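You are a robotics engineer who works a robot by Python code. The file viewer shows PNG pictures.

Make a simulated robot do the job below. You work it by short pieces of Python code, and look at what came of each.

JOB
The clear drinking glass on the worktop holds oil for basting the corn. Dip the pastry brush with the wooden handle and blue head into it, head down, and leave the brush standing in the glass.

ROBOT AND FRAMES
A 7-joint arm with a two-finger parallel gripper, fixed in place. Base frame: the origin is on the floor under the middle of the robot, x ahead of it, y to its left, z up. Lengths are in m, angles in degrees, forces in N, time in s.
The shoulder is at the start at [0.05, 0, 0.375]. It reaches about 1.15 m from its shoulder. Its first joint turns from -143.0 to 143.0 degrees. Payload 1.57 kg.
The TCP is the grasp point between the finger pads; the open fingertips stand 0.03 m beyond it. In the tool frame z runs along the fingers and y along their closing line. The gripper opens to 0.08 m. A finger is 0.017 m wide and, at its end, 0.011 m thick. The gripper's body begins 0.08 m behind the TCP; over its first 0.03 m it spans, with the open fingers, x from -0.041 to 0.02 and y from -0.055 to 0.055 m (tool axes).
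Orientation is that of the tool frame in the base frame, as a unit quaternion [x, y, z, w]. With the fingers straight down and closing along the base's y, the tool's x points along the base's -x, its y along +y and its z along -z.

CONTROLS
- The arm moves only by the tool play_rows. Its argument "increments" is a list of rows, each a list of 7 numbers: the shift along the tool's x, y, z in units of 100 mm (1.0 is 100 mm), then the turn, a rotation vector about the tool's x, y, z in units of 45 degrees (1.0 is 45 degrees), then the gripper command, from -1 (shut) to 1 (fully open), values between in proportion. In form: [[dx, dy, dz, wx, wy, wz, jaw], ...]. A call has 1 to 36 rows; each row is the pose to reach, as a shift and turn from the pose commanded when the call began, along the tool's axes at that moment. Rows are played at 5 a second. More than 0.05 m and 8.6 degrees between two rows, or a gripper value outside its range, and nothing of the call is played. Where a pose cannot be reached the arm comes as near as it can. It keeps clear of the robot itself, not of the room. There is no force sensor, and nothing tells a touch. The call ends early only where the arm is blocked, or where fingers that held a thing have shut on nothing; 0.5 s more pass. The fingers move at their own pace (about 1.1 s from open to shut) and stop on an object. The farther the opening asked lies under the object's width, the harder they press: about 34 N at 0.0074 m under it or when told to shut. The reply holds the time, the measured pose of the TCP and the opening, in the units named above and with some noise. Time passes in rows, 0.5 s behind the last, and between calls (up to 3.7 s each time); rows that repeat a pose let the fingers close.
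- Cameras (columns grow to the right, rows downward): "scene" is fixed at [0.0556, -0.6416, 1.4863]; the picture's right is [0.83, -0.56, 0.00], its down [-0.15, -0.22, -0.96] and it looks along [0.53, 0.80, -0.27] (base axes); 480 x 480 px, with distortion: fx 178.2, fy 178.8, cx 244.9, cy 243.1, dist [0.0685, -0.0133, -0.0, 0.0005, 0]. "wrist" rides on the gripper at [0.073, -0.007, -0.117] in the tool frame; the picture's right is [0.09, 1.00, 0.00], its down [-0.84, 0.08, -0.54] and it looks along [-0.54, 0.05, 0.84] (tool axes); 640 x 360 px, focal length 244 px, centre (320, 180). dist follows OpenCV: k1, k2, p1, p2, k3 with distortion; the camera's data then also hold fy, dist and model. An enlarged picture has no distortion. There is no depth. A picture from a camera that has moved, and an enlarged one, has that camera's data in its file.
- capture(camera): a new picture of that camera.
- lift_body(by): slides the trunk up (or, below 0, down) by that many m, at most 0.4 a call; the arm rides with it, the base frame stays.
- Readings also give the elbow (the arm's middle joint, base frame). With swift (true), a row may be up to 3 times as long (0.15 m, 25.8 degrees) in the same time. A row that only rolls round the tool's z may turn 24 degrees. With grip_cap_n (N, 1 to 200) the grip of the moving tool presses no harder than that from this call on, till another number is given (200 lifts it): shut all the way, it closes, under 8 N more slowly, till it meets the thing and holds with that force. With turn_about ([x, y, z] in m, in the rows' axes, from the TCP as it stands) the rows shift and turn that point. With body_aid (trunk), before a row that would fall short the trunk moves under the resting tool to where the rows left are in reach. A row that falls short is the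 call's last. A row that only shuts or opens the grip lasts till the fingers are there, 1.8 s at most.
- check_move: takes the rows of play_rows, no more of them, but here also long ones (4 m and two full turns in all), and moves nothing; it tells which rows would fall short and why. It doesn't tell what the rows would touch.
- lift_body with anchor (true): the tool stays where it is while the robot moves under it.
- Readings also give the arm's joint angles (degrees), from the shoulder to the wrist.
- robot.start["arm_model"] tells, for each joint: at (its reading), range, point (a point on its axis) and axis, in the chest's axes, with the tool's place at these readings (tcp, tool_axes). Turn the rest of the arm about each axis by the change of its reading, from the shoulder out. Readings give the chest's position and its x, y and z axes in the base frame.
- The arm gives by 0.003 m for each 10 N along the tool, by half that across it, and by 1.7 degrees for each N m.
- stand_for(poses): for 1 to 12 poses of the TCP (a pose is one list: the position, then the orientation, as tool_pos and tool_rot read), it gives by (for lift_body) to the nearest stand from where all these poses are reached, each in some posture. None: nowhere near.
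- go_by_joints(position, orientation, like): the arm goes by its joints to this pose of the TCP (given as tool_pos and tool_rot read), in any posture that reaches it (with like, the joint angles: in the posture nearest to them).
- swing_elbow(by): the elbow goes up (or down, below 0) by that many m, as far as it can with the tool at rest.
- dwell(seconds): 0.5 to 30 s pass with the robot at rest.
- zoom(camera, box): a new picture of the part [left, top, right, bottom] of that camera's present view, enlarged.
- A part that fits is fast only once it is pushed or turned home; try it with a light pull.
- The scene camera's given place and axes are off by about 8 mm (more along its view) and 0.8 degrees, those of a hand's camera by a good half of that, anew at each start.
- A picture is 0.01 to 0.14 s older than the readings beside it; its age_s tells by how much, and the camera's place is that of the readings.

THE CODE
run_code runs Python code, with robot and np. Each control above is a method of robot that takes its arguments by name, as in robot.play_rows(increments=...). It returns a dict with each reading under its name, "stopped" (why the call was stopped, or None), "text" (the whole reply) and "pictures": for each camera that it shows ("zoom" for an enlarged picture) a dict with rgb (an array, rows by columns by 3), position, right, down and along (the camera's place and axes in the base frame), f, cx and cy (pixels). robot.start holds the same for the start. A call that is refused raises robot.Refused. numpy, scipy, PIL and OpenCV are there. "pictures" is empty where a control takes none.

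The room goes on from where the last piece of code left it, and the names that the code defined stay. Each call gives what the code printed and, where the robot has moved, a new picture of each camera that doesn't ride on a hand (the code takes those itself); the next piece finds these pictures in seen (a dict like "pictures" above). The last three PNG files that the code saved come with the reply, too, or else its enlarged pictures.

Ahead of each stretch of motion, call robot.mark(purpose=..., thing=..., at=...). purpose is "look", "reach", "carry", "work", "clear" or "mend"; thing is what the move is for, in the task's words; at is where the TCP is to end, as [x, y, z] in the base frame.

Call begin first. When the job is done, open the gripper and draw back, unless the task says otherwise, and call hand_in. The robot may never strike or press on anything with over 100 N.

Request:
begin()

```text
The code runs in /workdir/runs/start0.
time_s: 0.0
tool_pos: [0.494, -0.1977, 0.7372]
tool_rot: [0.0, 1.0, 0.0, -0.001]
opening: 0.08
joint angles: [14.4, 7.1, 4.5, 10.0, -9.6, 39.3, -22.3]
elbow: [0.2742, -0.1101, 0.9608]
trunk travel left (down, up): [-0.095, 0.115]
chest position: [-0.0004, -0.0007, 0.4596]
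chest axes: [[1.0, 0.0, -0.0013], [0.0, 1.0, -0.0001], [0.0013, 0.0001, 1.0]]
at 0 s; pictures: scene
```

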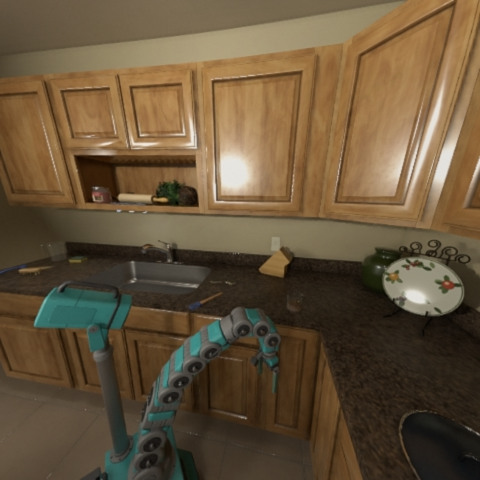

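```python
print(robot.start.keys())
print(robot.start['text'])
print(robot.start['arm_model'])
from PIL import Image
def sv(p,name): Image.fromarray(p['rgb']).save(name)
def info(p): print({k:(np.round(v,4) if k not in('model',) else v) for k,v in p.items() if k!='rgb'}, p['rgb'].shape)
z1=robot.zoom(camera='scene',box=[170,240,330,400])['pictures']['zoom']; info(z1); sv(z1,'z1.png')
z2=robot.zoom(camera='scene',box=[0,210,130,340])['pictures']['zoom']; sv(z2,'z2.png')
w=robot.capture(camera='wrist')['pictures']['wrist']; info(w); sv(w,'w.png')
```

```text
dict_keys(['stopped', 'text', 'time_s', 'tool_pos', 'tool_rot', 'opening', 'joint angles', 'elbow', 'trunk travel left (down, up)', 'chest position', 'chest axes', 'pictures', 'arm_model'])
time_s: 0.0
tool_pos: [0.494, -0.1977, 0.7372]
tool_rot: [0.0, 1.0, 0.0, -0.001]
opening: 0.08
joint angles: [14.4, 7.1, 4.5, 10.0, -9.6, 39.3, -22.3]
elbow: [0.2742, -0.1101, 0.9608]
trunk travel left (down, up): [-0.095, 0.115]
chest position: [-0.0004, -0.0007, 0.4596]
chest axes: [[1.0, 0.0, -0.0013], [0.0, 1.0, -0.0001], [0.0013, 0.0001, 1.0]]
{'at': [14.42, 7.09, 4.54, 10.05, -9.58, 39.32, -22.27], 'range': [[-141.0, 141.0], [-24.0, 37.0], [-36.0, 36.0], [-17.0, 37.0], [-164.0, 164.0], [-39.0, 39.0], [-172.0, 172.0]], 'point': [[0.0495, 0.0, -0.0847], [0.0749, -0.0067, 0.1416], [0.1238, -0.0252, 0.2756], [0.2736, -0.1082, 0.5], [0.3324, -0.1323, 0.5339], [0.4916, -0.1975, 0.4938], [0.4917, -0.1975, 0.4338]], 'axis': [[0.0013, 0.0001, -1.0], [0.7473, 2.9054, 0.0012], [1.8061, -0.4642, -0.723], [1.2049, 3.7683, 0.5903], [0.8168, -0.3348, 0.4699], [1.1367, 2.7763, 0.0022], [0.0015, 0.0002, -1.0]], 'slides': [False, False, False, False, False, False, False], 'tcp': [0.4919, -0.1974, 0.2788], 'tool_axes': [[-1.0, -0.0001, -0.0015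], [-0.0001, 1.0, 0.0002], [0.0015, 0.0002, -1.0]]}
{'position': array([ 0.0556, -0.6416,  1.4863]), 'right': array([ 0.8315, -0.5555,  0.    ]), 'down': array([-0.1499, -0.2243, -0.9629]), 'along': array([ 0.5349,  0.8006, -0.2698]), 'f': np.float64(541.8), 'cx': np.float64(225.1), 'cy': np.float64(16.5), 'age_s': np.float64(0.086)} (480, 480, 3)
{'position': array([ 0.4208, -0.2042,  0.855 ]), 'right': array([-0.0921,  0.9957,  0.0017]), 'down': array([0.8374, 0.0765, 0.5412]), 'along': array([ 0.5388,  0.0513, -0.8408]), 'f': np.float64(244.2), 'cx': np.float64(320.0), 'cy': np.float64(180.0), 'age_s': np.float64(0.086)} (360, 640, 3)
at 0 s; pictures: z1.png, z2.png, w.png
```

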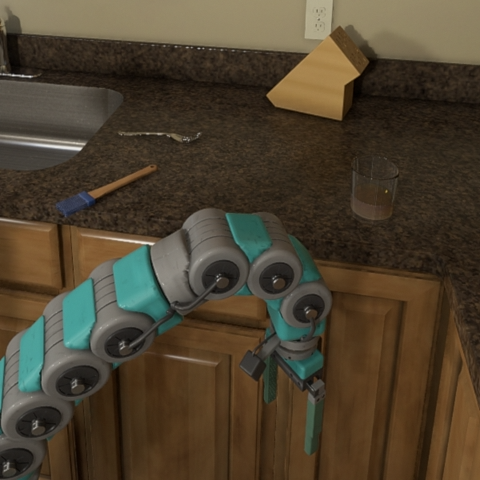

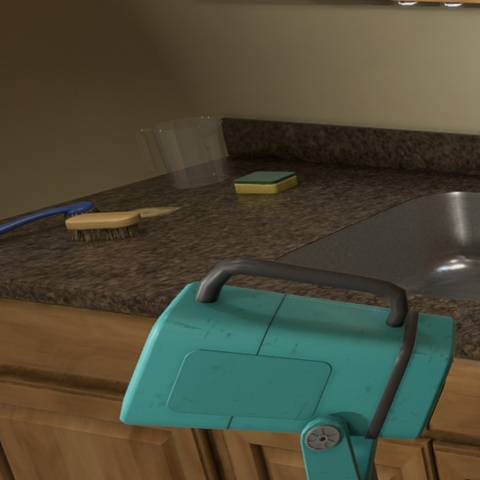

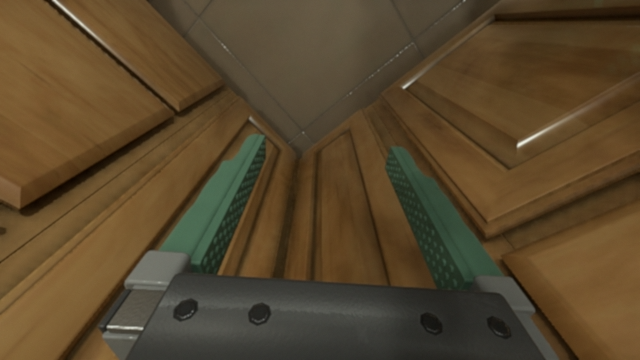

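```python
zb=robot.zoom(camera='scene',box=[180,275,230,325])['pictures']['zoom']; info(zb); sv(zb,'zb.png')
zg=robot.zoom(camera='scene',box=[270,277,320,327])['pictures']['zoom']; info(zg); sv(zg,'zg.png')
za=robot.zoom(camera='scene',box=[100,200,380,480])['pictures']['zoom']; info(za); sv(za,'za.png')
sc=robot.start['pictures']['scene']; print({k:v for k,v in sc.items() if k!='rgb'})
```

```text
{'position': array([ 0.0556, -0.6416,  1.4863]), 'right': array([ 0.8315, -0.5555,  0.    ]), 'down': array([-0.1499, -0.2243, -0.9629]), 'along': array([ 0.5349,  0.8006, -0.2698]), 'f': np.float64(1726.9), 'cx': np.float64(622.5), 'cy': np.float64(-302.5), 'age_s': np.float64(0.086)} (480, 480, 3)
{'position': array([ 0.0556, -0.6416,  1.4863]), 'right': array([ 0.8315, -0.5555,  0.    ]), 'down': array([-0.1499, -0.2243, -0.9629]), 'along': array([ 0.5349,  0.8006, -0.2698]), 'f': np.float64(1734.9), 'cx': np.float64(-240.5), 'cy': np.float64(-322.8), 'age_s': np.float64(0.086)} (480, 480, 3)
{'position': array([ 0.0556, -0.6416,  1.4863]), 'right': array([ 0.8315, -0.5555,  0.    ]), 'down': array([-0.1499, -0.2243, -0.9629]), 'along': array([ 0.5349,  0.8006, -0.2698]), 'f': np.float64(317.0), 'cx': np.float64(248.1), 'cy': np.float64(82.3), 'age_s': np.float64(0.086)} (480, 480, 3)
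{'position': array([ 0.0556, -0.6416,  1.4863]), 'right': array([ 0.8315, -0.5555,  0.    ]), 'down': array([-0.1499, -0.2243, -0.9629]), 'along': array([ 0.5349,  0.8006, -0.2698]), 'f': 178.2, 'cx': 244.9, 'cy': 243.1, 'fy': 178.8, 'dist': array([ 0.0685, -0.0133, -0.    ,  0.0005,  0.    ]), 'model': 'radial', 'age_s': 0.086}
at 0 s; pictures: zb.png, zg.png, za.png
```

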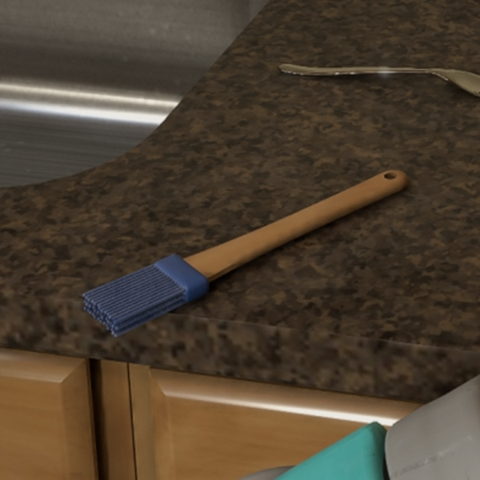

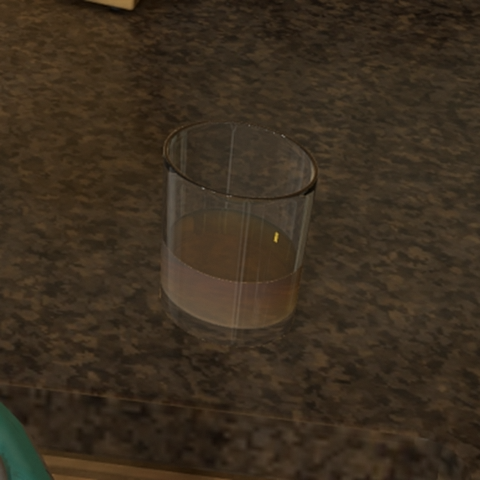

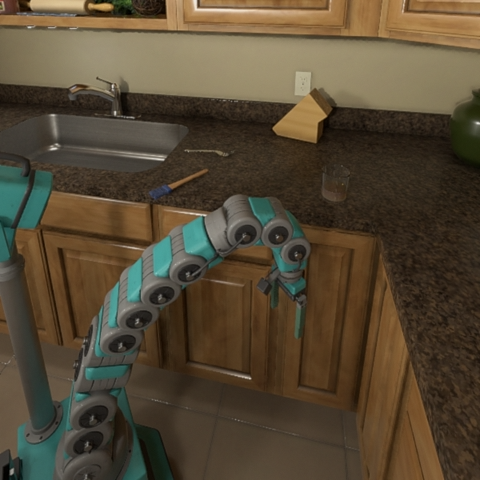

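```python
def ray(p,u,v):
    d=np.array(p['along'])+np.array(p['right'])*(u-p['cx'])/p['f']+np.array(p['down'])*(v-p['cy'])/p['f']
    return np.array(p['position']),d/np.linalg.norm(d)
def onz(p,u,v,z):
    o,d=ray(p,u,v); return o+d*(z-o[2])/d[2]
def proj(p,X):
    r=np.array(X)-p['position']; zz=r@p['along']
    return np.array([p['cx']+p['f']*(r@p['right'])/zz,p['cy']+p['f']*(r@p['down'])/zz])
np.set_printoptions(precision=4,suppress=True)
for z in (0.85,0.88,0.91,0.94):
    print(z)
    for n,p,uv in [('tip',zb,(98,318)),('neck',zb,(197,272)),('end',zb,(406,178)),('gbot',zg,(228,306)),('corner',za,(380,234)),('edgeL',za,(60,192)),('edgeR',za,(438,478))]:
        print('  ',n,onz(p,*uv,z))
print('floor',onz(w,297,155,0),onz(w,297,155,0.1),onz(za,358,412,0.1),onz(za,358,412,0.0))
print(onz(w,225,85,0.1),onz(w,385,95,0.1))
print('tool',proj(za,[0.494,-0.1977+0.04,0.7072]),proj(za,[0.494,-0.1977-0.04,0.7072]))
print('tool',proj(z1,[0.494,-0.1977+0.045,0.7072]),proj(z1,[0.494,-0.1977-0.045,0.7072]))
```

```text
0.85
   tip [0.2917 0.2767 0.85  ]
   neck [0.3577 0.2888 0.85  ]
   end [0.5159 0.3143 0.85  ]
   gbot [ 0.7807 -0.0562  0.85  ]
   corner [ 0.7603 -0.2391  0.85  ]
   edgeL [0.0447 0.4691 0.85  ]
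   edgeR [ 0.4213 -0.5604  0.85  ]
0.88
   tip [0.2806 0.2334 0.88  ]
   neck [0.3434 0.2449 0.88  ]
   end [0.4942 0.2693 0.88  ]
   gbot [ 0.7465 -0.0838  0.88  ]
   corner [ 0.7271 -0.2581  0.88  ]
   edgeL [0.0452 0.4167 0.88  ]
   edgeR [ 0.4041 -0.5642  0.88  ]
0.91
   tip [0.2694 0.1901 0.91  ]
   neck [0.3292 0.201  0.91  ]
   end [0.4725 0.2242 0.91  ]
   gbot [ 0.7123 -0.1114  0.91  ]
   corner [ 0.6939 -0.2771  0.91  ]
   edgeL [0.0457 0.3644 0.91  ]
   edgeR [ 0.3868 -0.568   0.91  ]
0.94
   tip [0.2583 0.1468 0.94  ]
   neck [0.3149 0.1572 0.94  ]
   end [0.4508 0.1791 0.94  ]
   gbot [ 0.6781 -0.139   0.94  ]
   corner [ 0.6606 -0.296   0.94  ]
   edgeL [0.0462 0.312  0.94  ]
   edgeR [ 0.3696 -0.5719  0.94  ]
floor [ 0.8612 -0.2522  0.    ] [ 0.8097 -0.2466  0.1   ] [ 0.7832 -0.233   0.1   ] [ 0.8357 -0.2035 -0.    ]
[ 0.5994 -0.4667  0.1   ] [0.5843 0.0084 0.1   ]
tool [284.5665 301.7094] [305.949  327.4117]
tool [285.3285 388.9811] [326.4601 438.4223]
at 0 s; pictures: none, as the robot has not moved
```

```python
from scipy.spatial.transform import Rotation as Rot, Slerp
R0=Rot.from_quat([0,1,0,0])
def ori(yaw,pitch=0,roll=0):
    # pitch: fingers tilt from straight down toward heading 'yaw'; roll about tool z
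    return Rot.from_euler('z',yaw,degrees=True)*Rot.from_euler('y',-pitch,degrees=True)*R0*Rot.from_euler('z',roll,degrees=True)
def pose(p,R): return [float(x) for x in list(p)+list(R.as_quat())]
for roll in (0,180):
    for nm,ps in [('grasp',[pose([0.41,0.255,0.91],ori(10,0,roll))]),
              ('pre.97',[pose([0.41,0.255,0.97],ori(10,0,roll))]),
              ('pre1.02',[pose([0.41,0.255,1.02],ori(10,0,roll))]),
              ('grasp-15',[pose([0.41,0.255,0.91],ori(10,-15,roll))]),
              ('over',[pose([0.73,-0.08,1.15],ori(-7,85,roll))]),
              ('in',[pose([0.76,-0.08,1.02],ori(-7,65,roll))]),
              ('up',[pose([0.49,-0.19,0.98],ori(0,0,roll))]),
              ('up20',[pose([0.49,-0.19,0.98],ori(0,20,roll))]),
              ]:
        r=robot.stand_for(poses=ps); print(roll,nm,r['text'])
```

```text
0 grasp by: None
0 pre.97 by: None
0 pre1.02 by: None
0 grasp-15 by: None
0 over by: 0.1
0 in by: 0.1
0 up by: None
0 up20 by: None
180 grasp by: None
180 pre.97 by: None
180 pre1.02 by: None
180 grasp-15 by: None
180 over by: 0.1
180 in by: 0.1
180 up by: None
180 up20 by: None
at 0 s; pictures: scene
```

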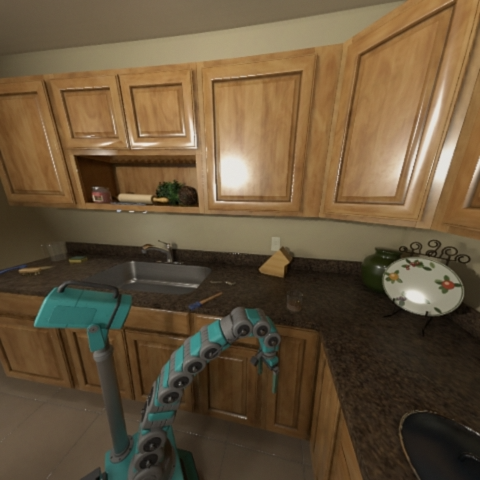

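```python
import time
t=time.time()
def sf(p,R):
    r=robot.stand_for(poses=[pose(p,R)]); return r['by']
for z in (0.86,0.88,0.9,0.92,0.96,1.0,1.05,1.1):
    print(z,[ (pt,sf([0.41,0.255,z],ori(35,pt,-25))) for pt in (0,5,10,15,20,30,40,50)])
print(time.time()-t)
```

```text
0.86 [(0, None), (5, 0.1), (10, 0.1), (15, 0.1), (20, 0.1), (30, 0.0), (40, 0.0), (50, 0.0)]
0.88 [(0, None), (5, 0.1), (10, 0.1), (15, 0.1), (20, 0.1), (30, 0.1), (40, 0.0), (50, 0.0)]
0.9 [(0, None), (5, None), (10, 0.1), (15, 0.1), (20, 0.1), (30, 0.1), (40, 0.0), (50, 0.0)]
0.92 [(0, None), (5, None), (10, 0.1), (15, 0.1), (20, 0.1), (30, 0.1), (40, 0.1), (50, 0.0)]
0.96 [(0, None), (5, None), (10, None), (15, None), (20, 0.1), (30, 0.1), (40, 0.1), (50, 0.1)]
1.0 [(0, None), (5, None), (10, None), (15, None), (20, None), (30, 0.1), (40, 0.1), (50, 0.1)]
1.05 [(0, None), (5, None), (10, None), (15, None), (20, None), (30, None), (40, 0.1), (50, 0.1)]
1.1 [(0, None), (5, None), (10, None), (15, None), (20, None), (30, None), (40, 0.1), (50, 0.1)]
5.202394485473633
at 0 s; pictures: scene
```

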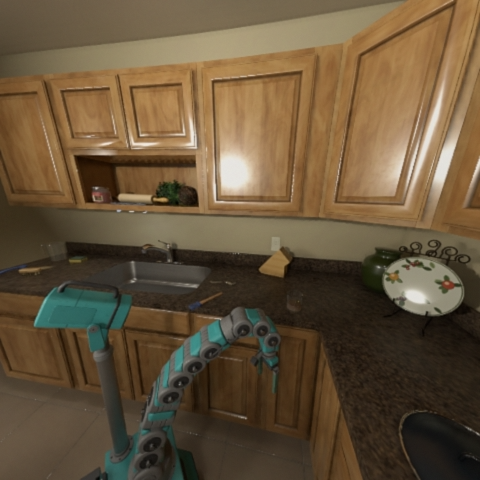

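```python
import pickle
LOG=[]
def rec(r):
    global cur
    cur=r; LOG.append({k:v for k,v in r.items() if k!='pictures'}); print(r['text']); return r
def Rx(a): return Rot.from_euler('x',a,degrees=True).as_matrix()
def Ry(a): return Rot.from_euler('y',a,degrees=True).as_matrix()
def Rz(a): return Rot.from_euler('z',a,degrees=True).as_matrix()
def fk(q,chest_z,pts=False):
    L=0.072; p=np.array([0.05,0,chest_z+0.0003]); R=Rz(-q[0]); P=[p.copy()]
    for i in range(3): R=R@Ry(q[1]); p=p+R[:,2]*L; P.append(p)
    for i in range(2): R=R@Rx(q[2]); p=p+R[:,2]*L; P.append(p)
    for i in range(4): R=R@Ry(q[3]); p=p+R[:,2]*L; P.append(p)
    R=R@Rz(q[4]); p=p+R[:,2]*0.063; P.append(p)
    for i,l in enumerate((L,L,0.06)): R=R@Ry(q[5]); p=p+R[:,2]*l; P.append(p)
    R=R@Rz(q[6]); p=p+R[:,2]*0.155; P.append(p)
    return (p,R,np.array(P)) if pts else (p,R)
print(fk(robot.start['arm_model']['at'],0.4596))
zs0=robot.zoom(camera='scene',box=[240,345,295,400])['pictures']['zoom']; sv(zs0,'zs0.png')
robot.mark(purpose='reach',thing='pastry brush',at=[0.494,-0.198,0.85])
r=rec(robot.lift_body(by=0.113))
w1=robot.capture(camera='wrist')['pictures']['wrist']; sv(w1,'w1.png')
zs1=robot.zoom(camera='scene',box=[240,325,295,380])['pictures']['zoom']; sv(zs1,'zs1.png')
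```

```text
(array([ 0.4929, -0.1974,  0.7379]), array([[-1.    , -0.0002, -0.0001],
       [-0.0002,  1.    ,  0.0001],
       [ 0.0001,  0.0001, -1.    ]]))
time_s: 1.8
tool_pos: [0.4929, -0.1971, 0.8498]
tool_rot: [0.0, 1.0, 0.0, -0.001]
opening: 0.08
joint angles: [14.6, 7.2, 4.4, 9.9, -9.4, 39.4, -22.3]
elbow: [0.2732, -0.1074, 1.071]
trunk travel left (down, up): [-0.208, 0.002]
chest position: [-0.0002, -0.001, 0.5719]
chest axes: [[1.0, 0.0, -0.0014], [0.0, 1.0, -0.0001], [0.0014, 0.0001, 1.0]]
at 2 s; pictures: scene, zs0.png, w1.png, zs1.png
```

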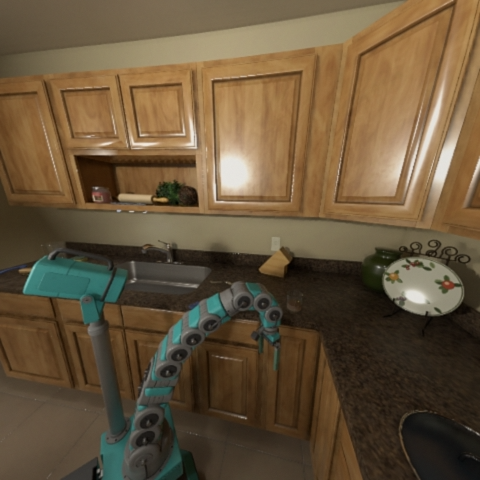

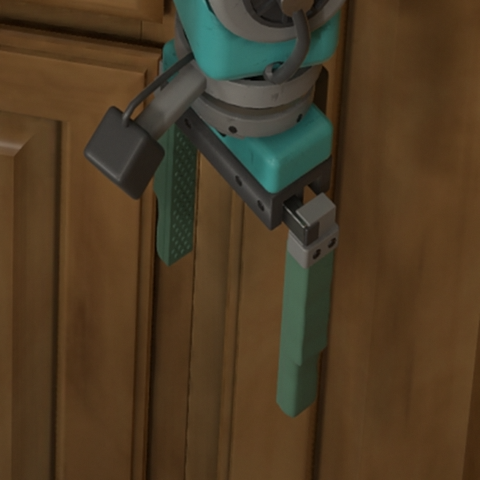

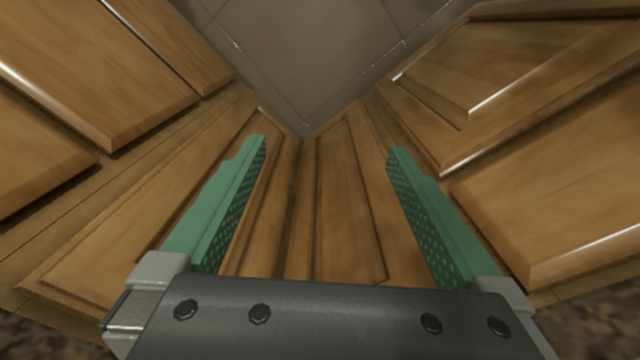

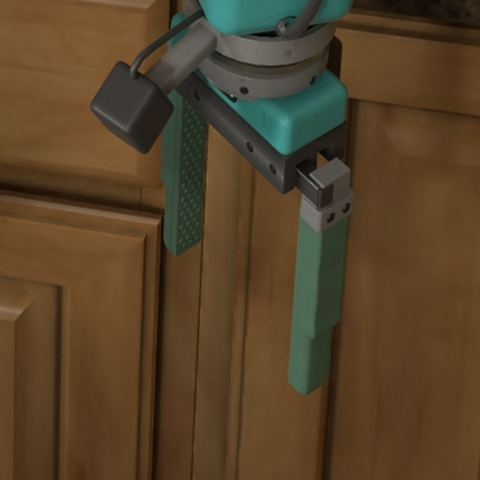

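```python
n1=np.array([0.705,0.709,0]); n2=np.array([0.709,-0.705,0])
for z in (0.80,0.82,0.84,0.86,0.88,0.9):
    print(z,'wrist L',onz(w1,0,315,z)@n1,onz(w1,100,338,z)@n1,'R',onz(w1,535,310,z)@n2,onz(w1,639,283,z)@n2,'| scene lower edge',onz(z1,70,224,z)@n1,onz(z1,440,277,z)@n1)
for p,T in ((zs0,[0.494,-0.1977,0.7372]),(zs1,[0.4929,-0.1971,0.8498])):
    T=np.array(T)
    print(proj(p,T+[-0.0085,0.04,-0.03]),proj(p,T+[-0.0085,-0.051,-0.03]))
zf=robot.zoom(camera='wrist',box=[220,90,440,214])['pictures']['zoom']; sv(zf,'zf.png'); info(zf)
T=np.array(cur['tool_pos']); Rr=Rot.from_quat(cur['tool_rot'])
for s in (1,-1):
    for x in (0.0085,-0.0085):
        for y in (0.04,0.051): print(x,s*y,proj(zf,T+Rr.apply([x,s*y,0.03])))
```

```text
0.8 wrist L 0.13107142157580576 0.23896492349665233 R 0.4293380657720127 0.324929139592235 | scene lower edge 0.4315041049302964 0.421382054026531
0.82 wrist L 0.13355830071848118 0.22856130061772137 R 0.4308707699808523 0.3389360285298414 | scene lower edge 0.4068151786610178 0.39698810228453696
0.84 wrist L 0.13604517986115675 0.2181576777387903 R 0.43240347418969194 0.35294291746744766 | scene lower edge 0.3821262523917392 0.3725941505425427
0.86 wrist L 0.13853205900383225 0.20775405485985943 R 0.43393617839853144 0.36694980640505404 | scene lower edge 0.35743732612246054 0.34820019880054853
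0.88 wrist L 0.14101893814650782 0.1973504319809284 R 0.43546888260737104 0.38095669534266036 | scene lower edge 0.3327483998531819 0.3238062470585542
0.9 wrist L 0.14350581728918338 0.18694680910199746 R 0.4370015868162106 0.39496358428026673 | scene lower edge 0.3080594735839032 0.29941229531656005
[213.7049 237.5709] [336.9862 388.0435]
[216.9026 228.6424] [344.8663 366.9302]
{'position': array([ 0.4207, -0.2041,  0.9674]), 'right': array([-0.0924,  0.9957,  0.0005]), 'down': array([0.8375, 0.0775, 0.5409]), 'along': array([ 0.5386,  0.0504, -0.8411]), 'f': np.float64(708.8), 'cx': np.float64(291.0), 'cy': np.float64(261.3), 'age_s': np.float64(0.089)} (360, 640, 3)
0.0085 0.04 [471.0631 160.4026]
0.0085 0.051 [518.5643 164.4947]
-0.0085 0.04 [454.7816 225.1535]
-0.0085 0.051 [499.7771 228.8147]
0.0085 -0.04 [115.4917 129.7708]
0.0085 -0.051 [ 65.165  125.4353]
-0.0085 -0.04 [118.4966 197.7908]
-0.0085 -0.051 [ 70.9751 193.924 ]
at 2 s; pictures: zf.png
```

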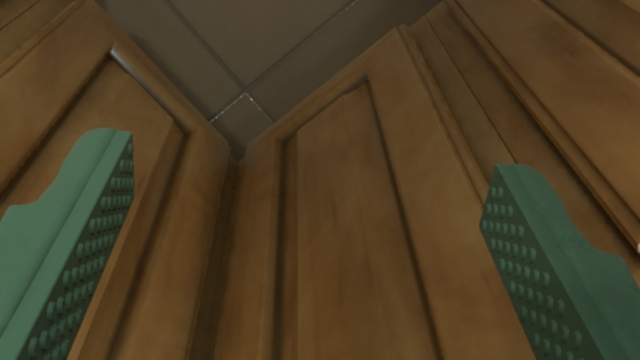

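```python
from scipy.optimize import least_squares
def adj_scene(p,x):
    q=dict(p); Rm=Rot.from_rotvec(x[3:6]); q['position']=np.array(p['position'])+x[:3]
    for k in('right','down','along'): q[k]=Rm.apply(np.array(p[k]))
    return q
T0=np.array([0.494,-0.1977,0.7372]);T1=np.array([0.4929,-0.1971,0.8498])
sobs=[(zs0,T0+[-0.0085,0.041,-0.03],(168,264)),(zs0,T0+[-0.0085,-0.051,-0.03],(293,417)),(zs1,T1+[-0.0085,0.041,-0.03],(178,255)),(zs1,T1+[-0.0085,-0.051,-0.03],(305,396))]
def res(x):
    return np.concatenate([(proj(adj_scene(p,x),X)-uv)/2.5 for p,X,uv in sobs]+[x[:3]/0.008,x[3:]/np.radians(0.8)])
xs=least_squares(res,np.zeros(6)).x; print(xs[:3],np.degrees(xs[3:]),res(xs))
z1c=adj_scene(z1,xs)
for z in (0.80,0.82,0.84,0.86,0.88,0.9):
    print(z,'wrist L',round(onz(w1,0,315,z)@n2,3),round(onz(w1,100,338,z)@n2,3),'R',round(onz(w1,535,310,z)@n1,3),round(onz(w1,639,283,z)@n1,3),'| scene lower edge',round(onz(z1c,70,224,z)@n1,3),round(onz(z1c,440,277,z)@n1,3),round(onz(z1c,440,277,z)@n2,3))
```

```text
[0.0012 0.0007 0.0049] [-0.2367 -1.1102 -0.6121] [ 1.0874 -0.1352  0.0578  0.5353 -0.5665 -0.5317 -0.4877 -0.005   0.149
  0.0826  0.6083 -0.2959 -1.3878 -0.7651]
0.8 wrist L 0.951 0.914 R 0.553 0.569 | scene lower edge 0.453 0.45 0.733
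0.82 wrist L 0.89 0.858 R 0.505 0.519 | scene lower edge 0.428 0.425 0.726
0.84 wrist L 0.83 0.802 R 0.457 0.469 | scene lower edge 0.403 0.4 0.719
0.86 wrist L 0.769 0.745 R 0.409 0.419 | scene lower edge 0.378 0.375 0.712
0.88 wrist L 0.708 0.689 R 0.361 0.37 | scene lower edge 0.353 0.35 0.705
0.9 wrist L 0.647 0.632 R 0.313 0.32 | scene lower edge 0.327 0.325 0.698
at 2 s; pictures: none, as the robot has not moved
```

```python
for z in (0.91,0.92,0.93):
    print(z)
    for n,p,uv,dz in [('tip',zb,(98,312),0.008),('neck',zb,(197,272),0.008),('end',zb,(406,178),0.005),('gbot',zg,(228,306),0),('corner',za,(380,224),0)]:
        print('  ',n,onz(adj_scene(p,xs),*uv,z+dz))
RNG=np.array(robot.start['arm_model']['range'])
def ik(p,R,q0,cz=0.5719,margin=0.0,wq=1e-4):
    Rm=R.as_matrix(); q0=np.clip(q0,RNG[:,0]+margin+1e-6,RNG[:,1]-margin-1e-6)
    W=np.array([1,3,2,4,1,3,1])
    def f(q):
        pp,RR=fk(q,cz); return np.concatenate([(pp-p)*10,Rot.from_matrix(RR@Rm.T).as_rotvec()*2,(q-q0)*W*wq])
    s=least_squares(f,q0,bounds=(RNG[:,0]+margin,RNG[:,1]-margin)); e=f(s.x)
    return s.x,np.linalg.norm(e[:3])*100,np.degrees(np.linalg.norm(e[3:6])/2)
for z in (0.95,0.98,1.01,1.04,1.07):
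    for pt in (10,15,20,25,30,35,40):
        q,ep,er=ik(np.array([0.43,0.22,z]),ori(10,pt),np.array([-30,5,0,10,0,35,20.]))
        if ep<1 and er<0.3: print(z,pt,q.round(1),round(ep,1),round(er,1)); break
```

```text
0.91
   tip [0.2915 0.1881 0.918 ]
   neck [0.3499 0.1947 0.918 ]
   end [0.4975 0.2248 0.915 ]
   gbot [ 0.7487 -0.1059  0.91  ]
   corner [ 0.7617 -0.2534  0.91  ]
0.92
   tip [0.2874 0.1736 0.928 ]
   neck [0.3448 0.1801 0.928 ]
   end [0.4898 0.2098 0.925 ]
   gbot [ 0.7368 -0.1151  0.92  ]
   corner [ 0.7495 -0.2601  0.92  ]
0.93
   tip [0.2833 0.1592 0.938 ]
   neck [0.3397 0.1655 0.938 ]
   end [0.4822 0.1947 0.935 ]
   gbot [ 0.7249 -0.1243  0.93  ]
   corner [ 0.7374 -0.2668  0.93  ]
0.95 15 [-30.2   3.2  -1.7  10.2  -2.3  38.6  19.9] 0.0 0.0
0.98 20 [-30.1   2.9  -2.2   9.2  -3.2  38.6  19.7] 0.0 0.0
1.01 25 [-30.    2.8  -2.7   8.2  -4.1  38.5  19.3] 0.0 0.0
1.04 30 [-29.8   2.7  -3.2   7.   -5.2  38.5  18.8] 0.0 0.0
1.07 35 [-29.5   2.8  -3.6   5.8  -6.3  38.5  18.3] 0.0 0.0
at 2 s; pictures: none, as the robot has not moved
```

```python
from scipy.interpolate import CubicSpline, PchipInterpolator
def meas(): return np.array(cur['tool_pos']),Rot.from_quat(cur['tool_rot'])
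CMD=list(meas())
def mkrows(poses,jaws):
    p0,Rc=CMD; rows=[]
    if np.isscalar(jaws): jaws=[jaws]*len(poses)
    for (p,R),j in zip(poses,jaws):
        rows.append([float(x) for x in list(Rc.inv().apply(np.array(p)-p0)/0.1)+list(np.degrees((Rc.inv()*R).as_rotvec())/45)+[j]])
    return rows
def chk(poses,jaws=1,show=True):
    q=np.array(cur['joint angles']); pp,RR=CMD
    for p,R in poses:
        q,ep,er=ik(np.array(p),R,q,cur['chest position'][2])
        if show: print(np.round(p,3),q.round(1),round(ep,1),round(er,1),'step',round(np.linalg.norm(p-pp),3),round(np.degrees((RR.inv()*R).magnitude()),1))
        pp,RR=p,R
    print(robot.check_move(increments=mkrows(poses,jaws))['text'])
def play(poses,jaws,**kw):
    global CMD
    r=robot.play_rows(increments=mkrows(poses,jaws),**kw); rec(r)
    if r['stopped']: print('STOPPED',r['stopped']); CMD=list(meas())
    else: CMD=[np.array(poses[-1][0]),poses[-1][1]]
    p,R=meas(); print('err',(p-poses[-1][0]).round(4),np.degrees((poses[-1][1].inv()*R).as_rotvec()).round(2))
    return r
def ease(n): 
    t=np.arange(1,n+1)/n; return 0.5-0.5*np.cos(np.pi*t)
def bez(C,s):
    C=[np.array(c,float) for c in C]
    while len(C)>1: C=[a*(1-s)+b*s for a,b in zip(C[:-1],C[1:])]
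    return C[0]
def bpath(C,n):
    out=[]
    for s in ease(n):
        v=bez(C,s); out.append((v[:3],ori(*v[3:])))
    return out
PA=bpath([list(CMD[0])+[0,0,0],[0.475,-0.18,1.02,-3,33,0],[0.445,-0.07,1.05,0,35,0]],12)
chk(PA)
for p,R in PA:
    tip=p+R.apply([-0.009,0.052,0.03]); print(round(tip@n1,3),round(tip[2],3),end=' | ')
```

```text
[ 0.492 -0.196  0.856] [ 22.5   6.9   0.8  10.3  -1.3  39.  -23.6] 0.0 0.0 step 0.006 1.2
[ 0.49  -0.194  0.872] [ 22.5   6.3   1.2  10.3  -0.6  38.7 -23.2] 0.0 0.0 step 0.017 3.2
[ 0.487 -0.19   0.897] [ 22.4   5.4   1.6  10.3   0.4  38.1 -22.6] 0.0 0.0 step 0.025 4.7
[ 0.483 -0.183  0.926] [ 22.2   4.3   2.1  10.4   1.6  37.4 -21.7] 0.0 0.0 step 0.031 5.6
[ 0.478 -0.172  0.957] [ 21.7   3.1   2.4  10.5   2.9  36.6 -20.5] 0.0 0.0 step 0.033 5.6
[ 0.472 -0.157  0.985] [ 21.1   2.    2.4  10.7   4.2  35.9 -19. ] 0.0 0.0 step 0.032 5.0
[ 0.466 -0.139  1.009] [ 20.2   1.1   2.3  10.8   5.4  35.3 -17.4] 0.0 0.0 step 0.03 4.0
[ 0.459 -0.119  1.026] [ 19.3   0.3   1.9  11.    6.5  34.9 -15.8] 0.0 0.0 step 0.027 2.8
[ 0.454 -0.1    1.038] [ 18.3  -0.3   1.4  11.1   7.5  34.7 -14.3] 0.0 0.0 step 0.023 1.7
[ 0.449 -0.084  1.045] [ 17.5  -0.7   0.9  11.2   8.3  34.7 -13.1] 0.0 0.0 step 0.018 0.9
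[ 0.446 -0.074  1.049] [ 16.9  -1.    0.6  11.2   8.9  34.8 -12.3] 0.0 0.0 step 0.012 0.4
[ 0.445 -0.07   1.05 ] [ 16.7  -1.    0.4  11.2   9.   34.8 -12. ] 0.0 0.0 step 0.004 0.1
every row is in reach
0.251 0.826 | 0.253 0.843 | 0.256 0.868 | 0.26 0.899 | 0.266 0.932 | 0.274 0.962 | 0.283 0.987 | 0.293 1.006 | 0.303 1.018 | 0.311 1.026 | 0.316 1.029 | 0.318 1.031 |
at 2 s; pictures: scene
```

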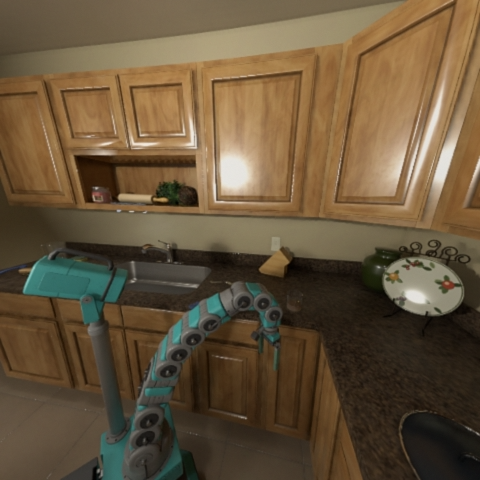

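```python
robot.mark(purpose='reach',thing='pastry brush',at=[0.445,-0.07,1.05])
play(PA,1)
stA=dict(cur)
wA=robot.capture(camera='wrist')['pictures']['wrist']; sv(wA,'wA.png'); info(wA)
sA=robot.zoom(camera='scene',box=[170,230,330,390])['pictures']['zoom']; sv(sA,'sA.png')
```

```text
time_s: 5.4
tool_pos: [0.4457, -0.0697, 1.05]
tool_rot: [0.001, 0.954, -0.002, 0.3]
opening: 0.08
joint angles: [7.9, -1.1, 2.4, 11.0, 0.2, 34.8, -8.9]
elbow: [0.0961, -0.0301, 1.1339]
joints allow a turn about the tool's z of: [190.0, -180.0]
trunk travel left (down, up): [-0.208, 0.002]
chest position: [-0.0005, 0.001, 0.5714]
chest axes: [[1.0, 0.0, -0.0002], [0.0, 1.0, -0.0007], [0.0002, 0.0007, 1.0]]
err [0.0007 0.0003 0.    ] [0.25 0.09 0.04]
{'position': array([ 0.3171, -0.0768,  1.1057]), 'right': array([-0.0755,  0.9956, -0.0558]), 'down': array([0.3739, 0.0802, 0.9239]), 'along': array([ 0.9244,  0.049 , -0.3783]), 'f': np.float64(244.2), 'cx': np.float64(320.0), 'cy': np.float64(180.0), 'age_s': np.float64(0.08)} (360, 640, 3)
at 5 s; pictures: scene, wA.png, sA.png
```

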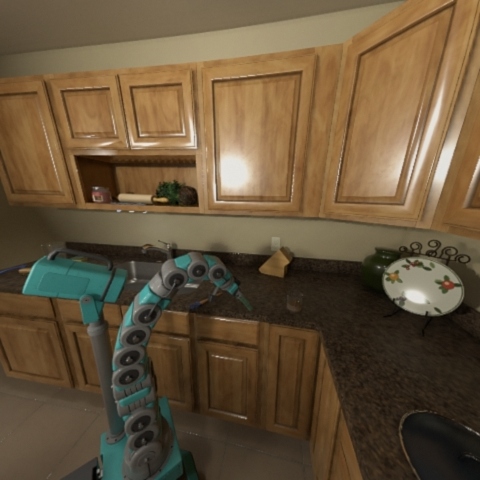

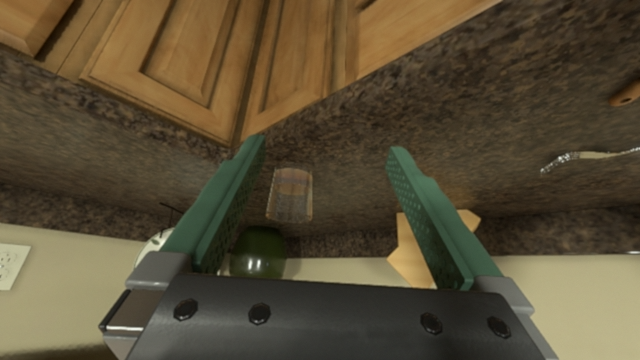

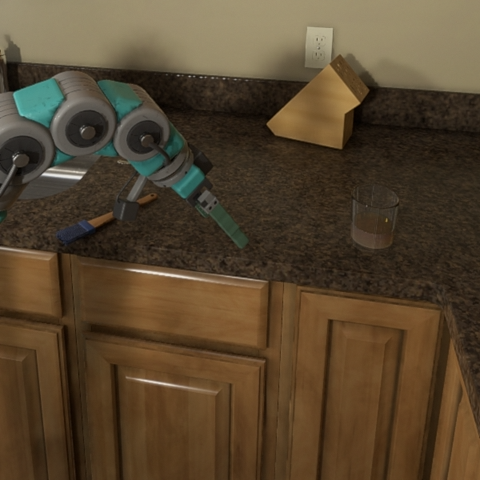

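```python
def Z(cam,box,name):
    p=robot.zoom(camera=cam,box=box)['pictures']['zoom']; sv(p,name+'.png'); p['T']=meas(); p['cam']=cam; PIC[name]=p; return p
PIC={}
Z('wrist',[226,158,354,230],'Ag'); Z('wrist',[480,80,640,180],'Ah'); Z('scene',[205,272,260,327],'As')
```

```text
at 5 s; pictures: Ag.png, Ah.png, As.png
```

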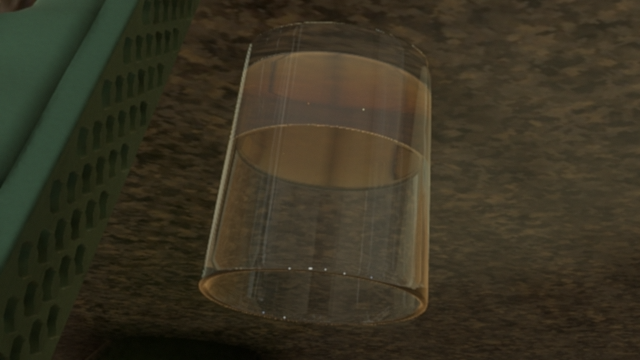

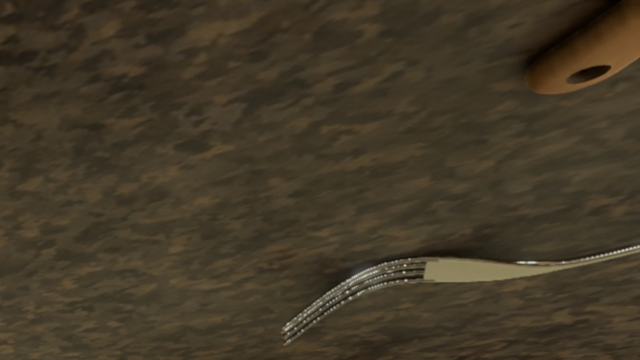

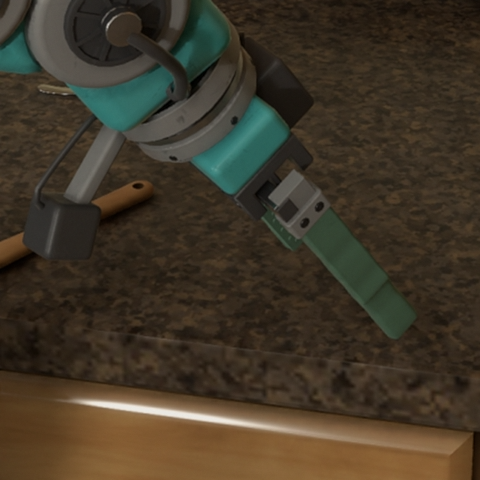

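```python
Z('wrist',[360,200,520,290],'Ak'); Z('scene',[250,235,305,290],'Sk'); Z('wrist',[200,60,400,172],'Ac')
```

```text
at 5 s; pictures: Ak.png, Sk.png, Ac.png
```

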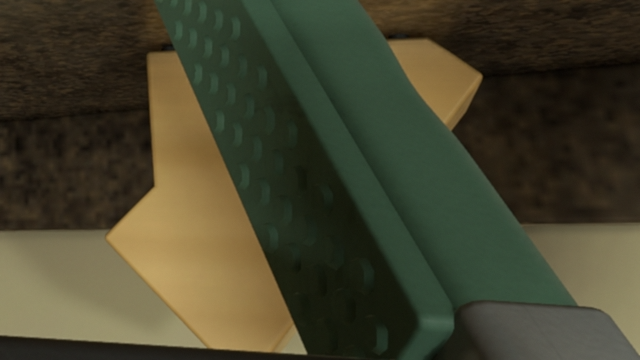

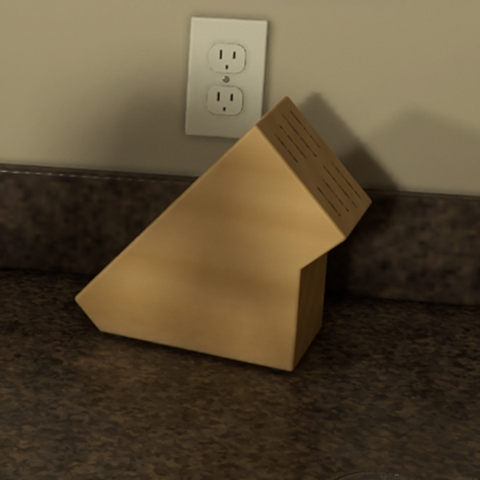

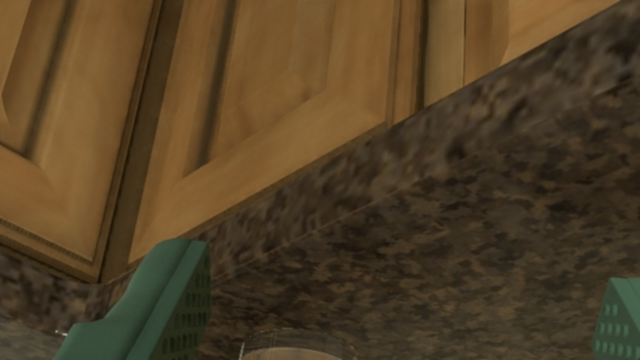

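```python
Z('scene',[250,300,330,380],'Sc'); Z('scene',[200,262,240,302],'Sf')
```

```text
at 5 s; pictures: Sc.png, Sf.png
```

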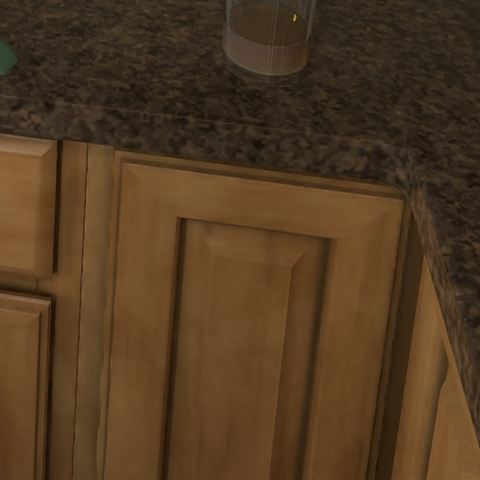

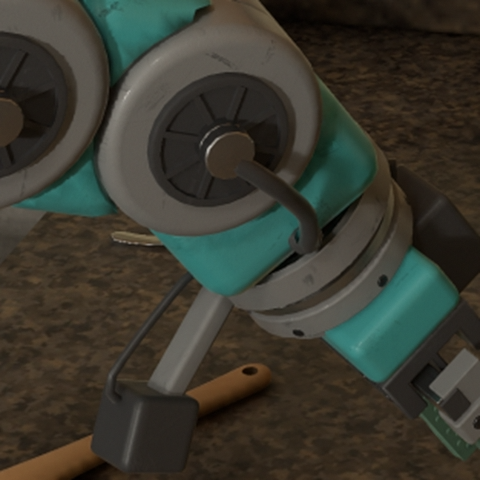

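```python
for nm,p in dict(zb=zb,zg=zg,z1=z1,za=za,sA=sA).items(): p['cam']='scene'; PIC[nm]=p
zs0['cam']=zs1['cam']='scene'; zs0['T']=(T0,R0); zs1['T']=(T1,R0); PIC['zs0']=zs0; PIC['zs1']=zs1
zf['cam']='wrist'; zf['T']=(T1,Rot.from_quat([0,1,0,-0.001])); PIC['zf']=zf
wA['cam']='wrist'; wA['T']=meas(); PIC['wA']=wA
def adj(p,x):
    if p['cam']=='scene': return adj_scene(p,x[:6])
    Rt=p['T'][1]; return adj_scene(p,np.concatenate([Rt.apply(x[6:9]),Rt.apply(x[9:12])]))
TOBS=[('zs0',[0.0085,0.041,0.03],(168,264),2.5),('zs0',[0.0085,-0.051,0.03],(293,417),2.5),('zs1',[0.0085,0.041,0.03],(178,255),2.5),('zs1',[0.0085,-0.051,0.03],(305,396),2.5),
('As',[0.0085,-0.051,0.03],(395,340),2.5),('As',[-0.0085,-0.051,0.03],(417,317),2.5),
('zf',[0.0085,0.0405,0.03],(496,164),3),('zf',[-0.0085,0.0405,0.03],(480,227),3),('zf',[0.0085,-0.0405,0.03],(131,131),3),('zf',[-0.0085,-0.0405,0.03],(133,199),3)]
OBS={'hole':[('zb',(390,176),2),('Ah',(589,74),3),('Sf',(250,371),2)],
'k1':[('Sk',(292,370),2),('Ak',(148,53),2)],'k2':[('Sk',(301,268),2),('Ak',(155,186),2)],'k3':[('Sk',(345,238),2),('Ak',(106,238),2)],
'k4':[('Sk',(75,298),2),('Ak',(482,76),2)],'k5':[('Sk',(101,330),2),('Ak',(428,39),2)],
'rim':[('zg',(241,160),2.5),('Ag',(313,297),3)],'oil':[('zg',(234,246),2.5),('Ag',(330,156),3)]}
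def tri(obs,x):
    A=np.zeros((3,3));b=np.zeros(3)
    for o in obs:
        c,d=ray(adj(PIC[o[0]],x),*o[1]); M=np.eye(3)-np.outer(d,d); A+=M; b+=M@c
    return np.linalg.solve(A,b)
X=np.concatenate([xs,np.zeros(6)])
def ba():
    global X,LM
    names=list(OBS); x0=np.concatenate([X]+[tri(OBS[n],X) for n in names])
    def f(x):
        C={k:adj(p,x) for k,p in PIC.items()}
        r=[x[:3]/0.007,x[3:6]/np.radians(0.7),x[6:9]/0.004,x[9:12]/np.radians(0.4)]
        for k,pt,uv,s in TOBS: T,Rt=PIC[k]['T']; r.append((proj(C[k],T+Rt.apply(pt))-uv)/s)
        for i,n in enumerate(names):
            for k,uv,s in OBS[n]: r.append((proj(C[k],x[12+3*i:15+3*i])-uv)/s)
        return np.concatenate(r)
    s=least_squares(f,x0); X=s.x[:12]; sd=np.sqrt(np.diag(np.linalg.inv(s.jac.T@s.jac)))
    print('scene',X[:3],np.degrees(X[3:6]),'wrist',X[6:9],np.degrees(X[9:12])); print(s.fun.round(1))
    LM={n:s.x[12+3*i:15+3*i] for i,n in enumerate(names)}
    for i,n in enumerate(names): print(n,LM[n],sd[12+3*i:15+3*i])
ba()
```

```text
scene [ 0.0045 -0.0036  0.0081] [ 0.1759 -0.5736 -0.9574] wrist [-0.002  -0.0036  0.0019] [0.2356 0.3807 0.1549]
[ 0.6 -0.5  1.2  0.3 -0.8 -1.4 -0.5 -0.9  0.5  0.6  1.   0.4  1.2  0.4
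  0.4  0.3 -1.6  0.2 -1.4 -0.1  0.5  0.6  1.  -1.1  0.1 -0.6 -0.5  0.4
  0.1  0.   0.2  0.4  0.3  0.1  0.1  0.1 -0.   0.1  0.   0.1  0.1  0.1
  0.1  0.1  0.1  0.1 -0.2 -0.3 -0.2 -0.2 -0.  -0.  -0.  -0.  -0.1 -0.2
 -0.1 -0.1 -0.  -0.3 -0.1 -0.2  0.  -0.  -0.  -0. ]
hole [0.4955 0.2333 0.918 ] [0.0187 0.0347 0.0216]
k1 [0.9705 0.172  0.9159] [0.0109 0.0067 0.0048]
k2 [0.9724 0.1715 1.0065] [0.0104 0.0064 0.0036]
k3 [0.9867 0.1411 1.04  ] [0.01   0.0057 0.0032]
k4 [0.8767 0.3429 0.9417] [0.0137 0.0125 0.0061]
k5 [0.8893 0.3215 0.9164] [0.0136 0.0118 0.0064]
rim [ 0.7475 -0.1116  1.003 ] [0.0037 0.0018 0.0018]
oil [ 0.749  -0.111   0.9493] [0.0037 0.0019 0.0021]
at 5 s; pictures: none, as the robot has not moved
```

```python
zbc=adj(PIC['zb'],X)
for n,uv,z in [('hole',(390,176),0.920),('end',(408,176),0.918),('neck far',(183,259),0.925),('neck near',(208,278),0.925),('head far top',(175,253),0.929),('tip far top',(81,294),0.927),('tip near top',(113,323),0.927),('tip near bot',(115,335),0.914),('tip far bot',(83,306),0.914),('ferrule near bot',(207,293),0.914)]:
    print(n,onz(zbc,*uv,z))
Agc=adj(PIC['Ag'],X); zgc=adj(PIC['zg'],X)
for uv in [(199,285),(428,306),(315,268),(310,324)]: print('rim',onz(Agc,*uv,1.003))
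for uv in [(163,147),(319,174),(228,121),(255,200)]: print('rimS',onz(zgc,*uv,1.003))
for uv in [(236,145),(424,164),(325,125),(330,188)]: print('oil',onz(Agc,*uv,0.9493))
import cv2
def circ(c,r,z,n=60): return [np.array([c[0]+r*np.cos(a),c[1]+r*np.sin(a),z]) for a in np.linspace(0,2*np.pi,n)]
def draw(name,pts,out,col=(0,255,0),scale=2):
    p=adj(PIC[name],X); im=cv2.resize(np.clip(p['rgb'].astype(float)*1.6,0,255).astype(np.uint8),None,fx=scale,fy=scale,interpolation=cv2.INTER_CUBIC)
    for P in pts:
        u=proj(p,P)*scale; cv2.circle(im,(int(u[0]),int(u[1])),1,col,-1)
    Image.fromarray(im).save(out)
G=np.array([0.748,-0.1113])
pts=circ(G,0.04,1.003)+circ(G,0.035,0.912)+circ(G,0.034,0.922)
draw('Ag',pts,'o1.png'); draw('zg',pts,'o2.png'); draw('zb',[],'o3.png')
```

```text
hole [0.4938 0.2305 0.92  ]
end [0.5046 0.2272 0.918 ]
neck far [0.3509 0.2089 0.925 ]
neck near [0.3556 0.1833 0.925 ]
head far top [0.3472 0.2111 0.929 ]
tip far top [0.2913 0.2052 0.927 ]
tip near top [0.2971 0.1697 0.927 ]
tip near bot [0.2998 0.1773 0.914 ]
tip far bot [0.2939 0.2129 0.914 ]
ferrule near bot [0.3554 0.1859 0.914 ]
rim [ 0.7432 -0.1511  1.003 ]
rim [ 0.7495 -0.0706  1.003 ]
rim [ 0.7085 -0.109   1.003 ]
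rim [ 0.7935 -0.1148  1.003 ]
rimS [ 0.7223 -0.0795  1.003 ]
rimS [ 0.7702 -0.1448  1.003 ]
rimS [ 0.7734 -0.0806  1.003 ]
rimS [ 0.7222 -0.1423  1.003 ]
oil [ 0.7452 -0.1454  0.9493]
oil [ 0.7498 -0.0758  0.9493]
oil [ 0.718  -0.1116  0.9493]
oil [ 0.7865 -0.1122  0.9493]
at 5 s; pictures: o1.png, o2.png, o3.png
```

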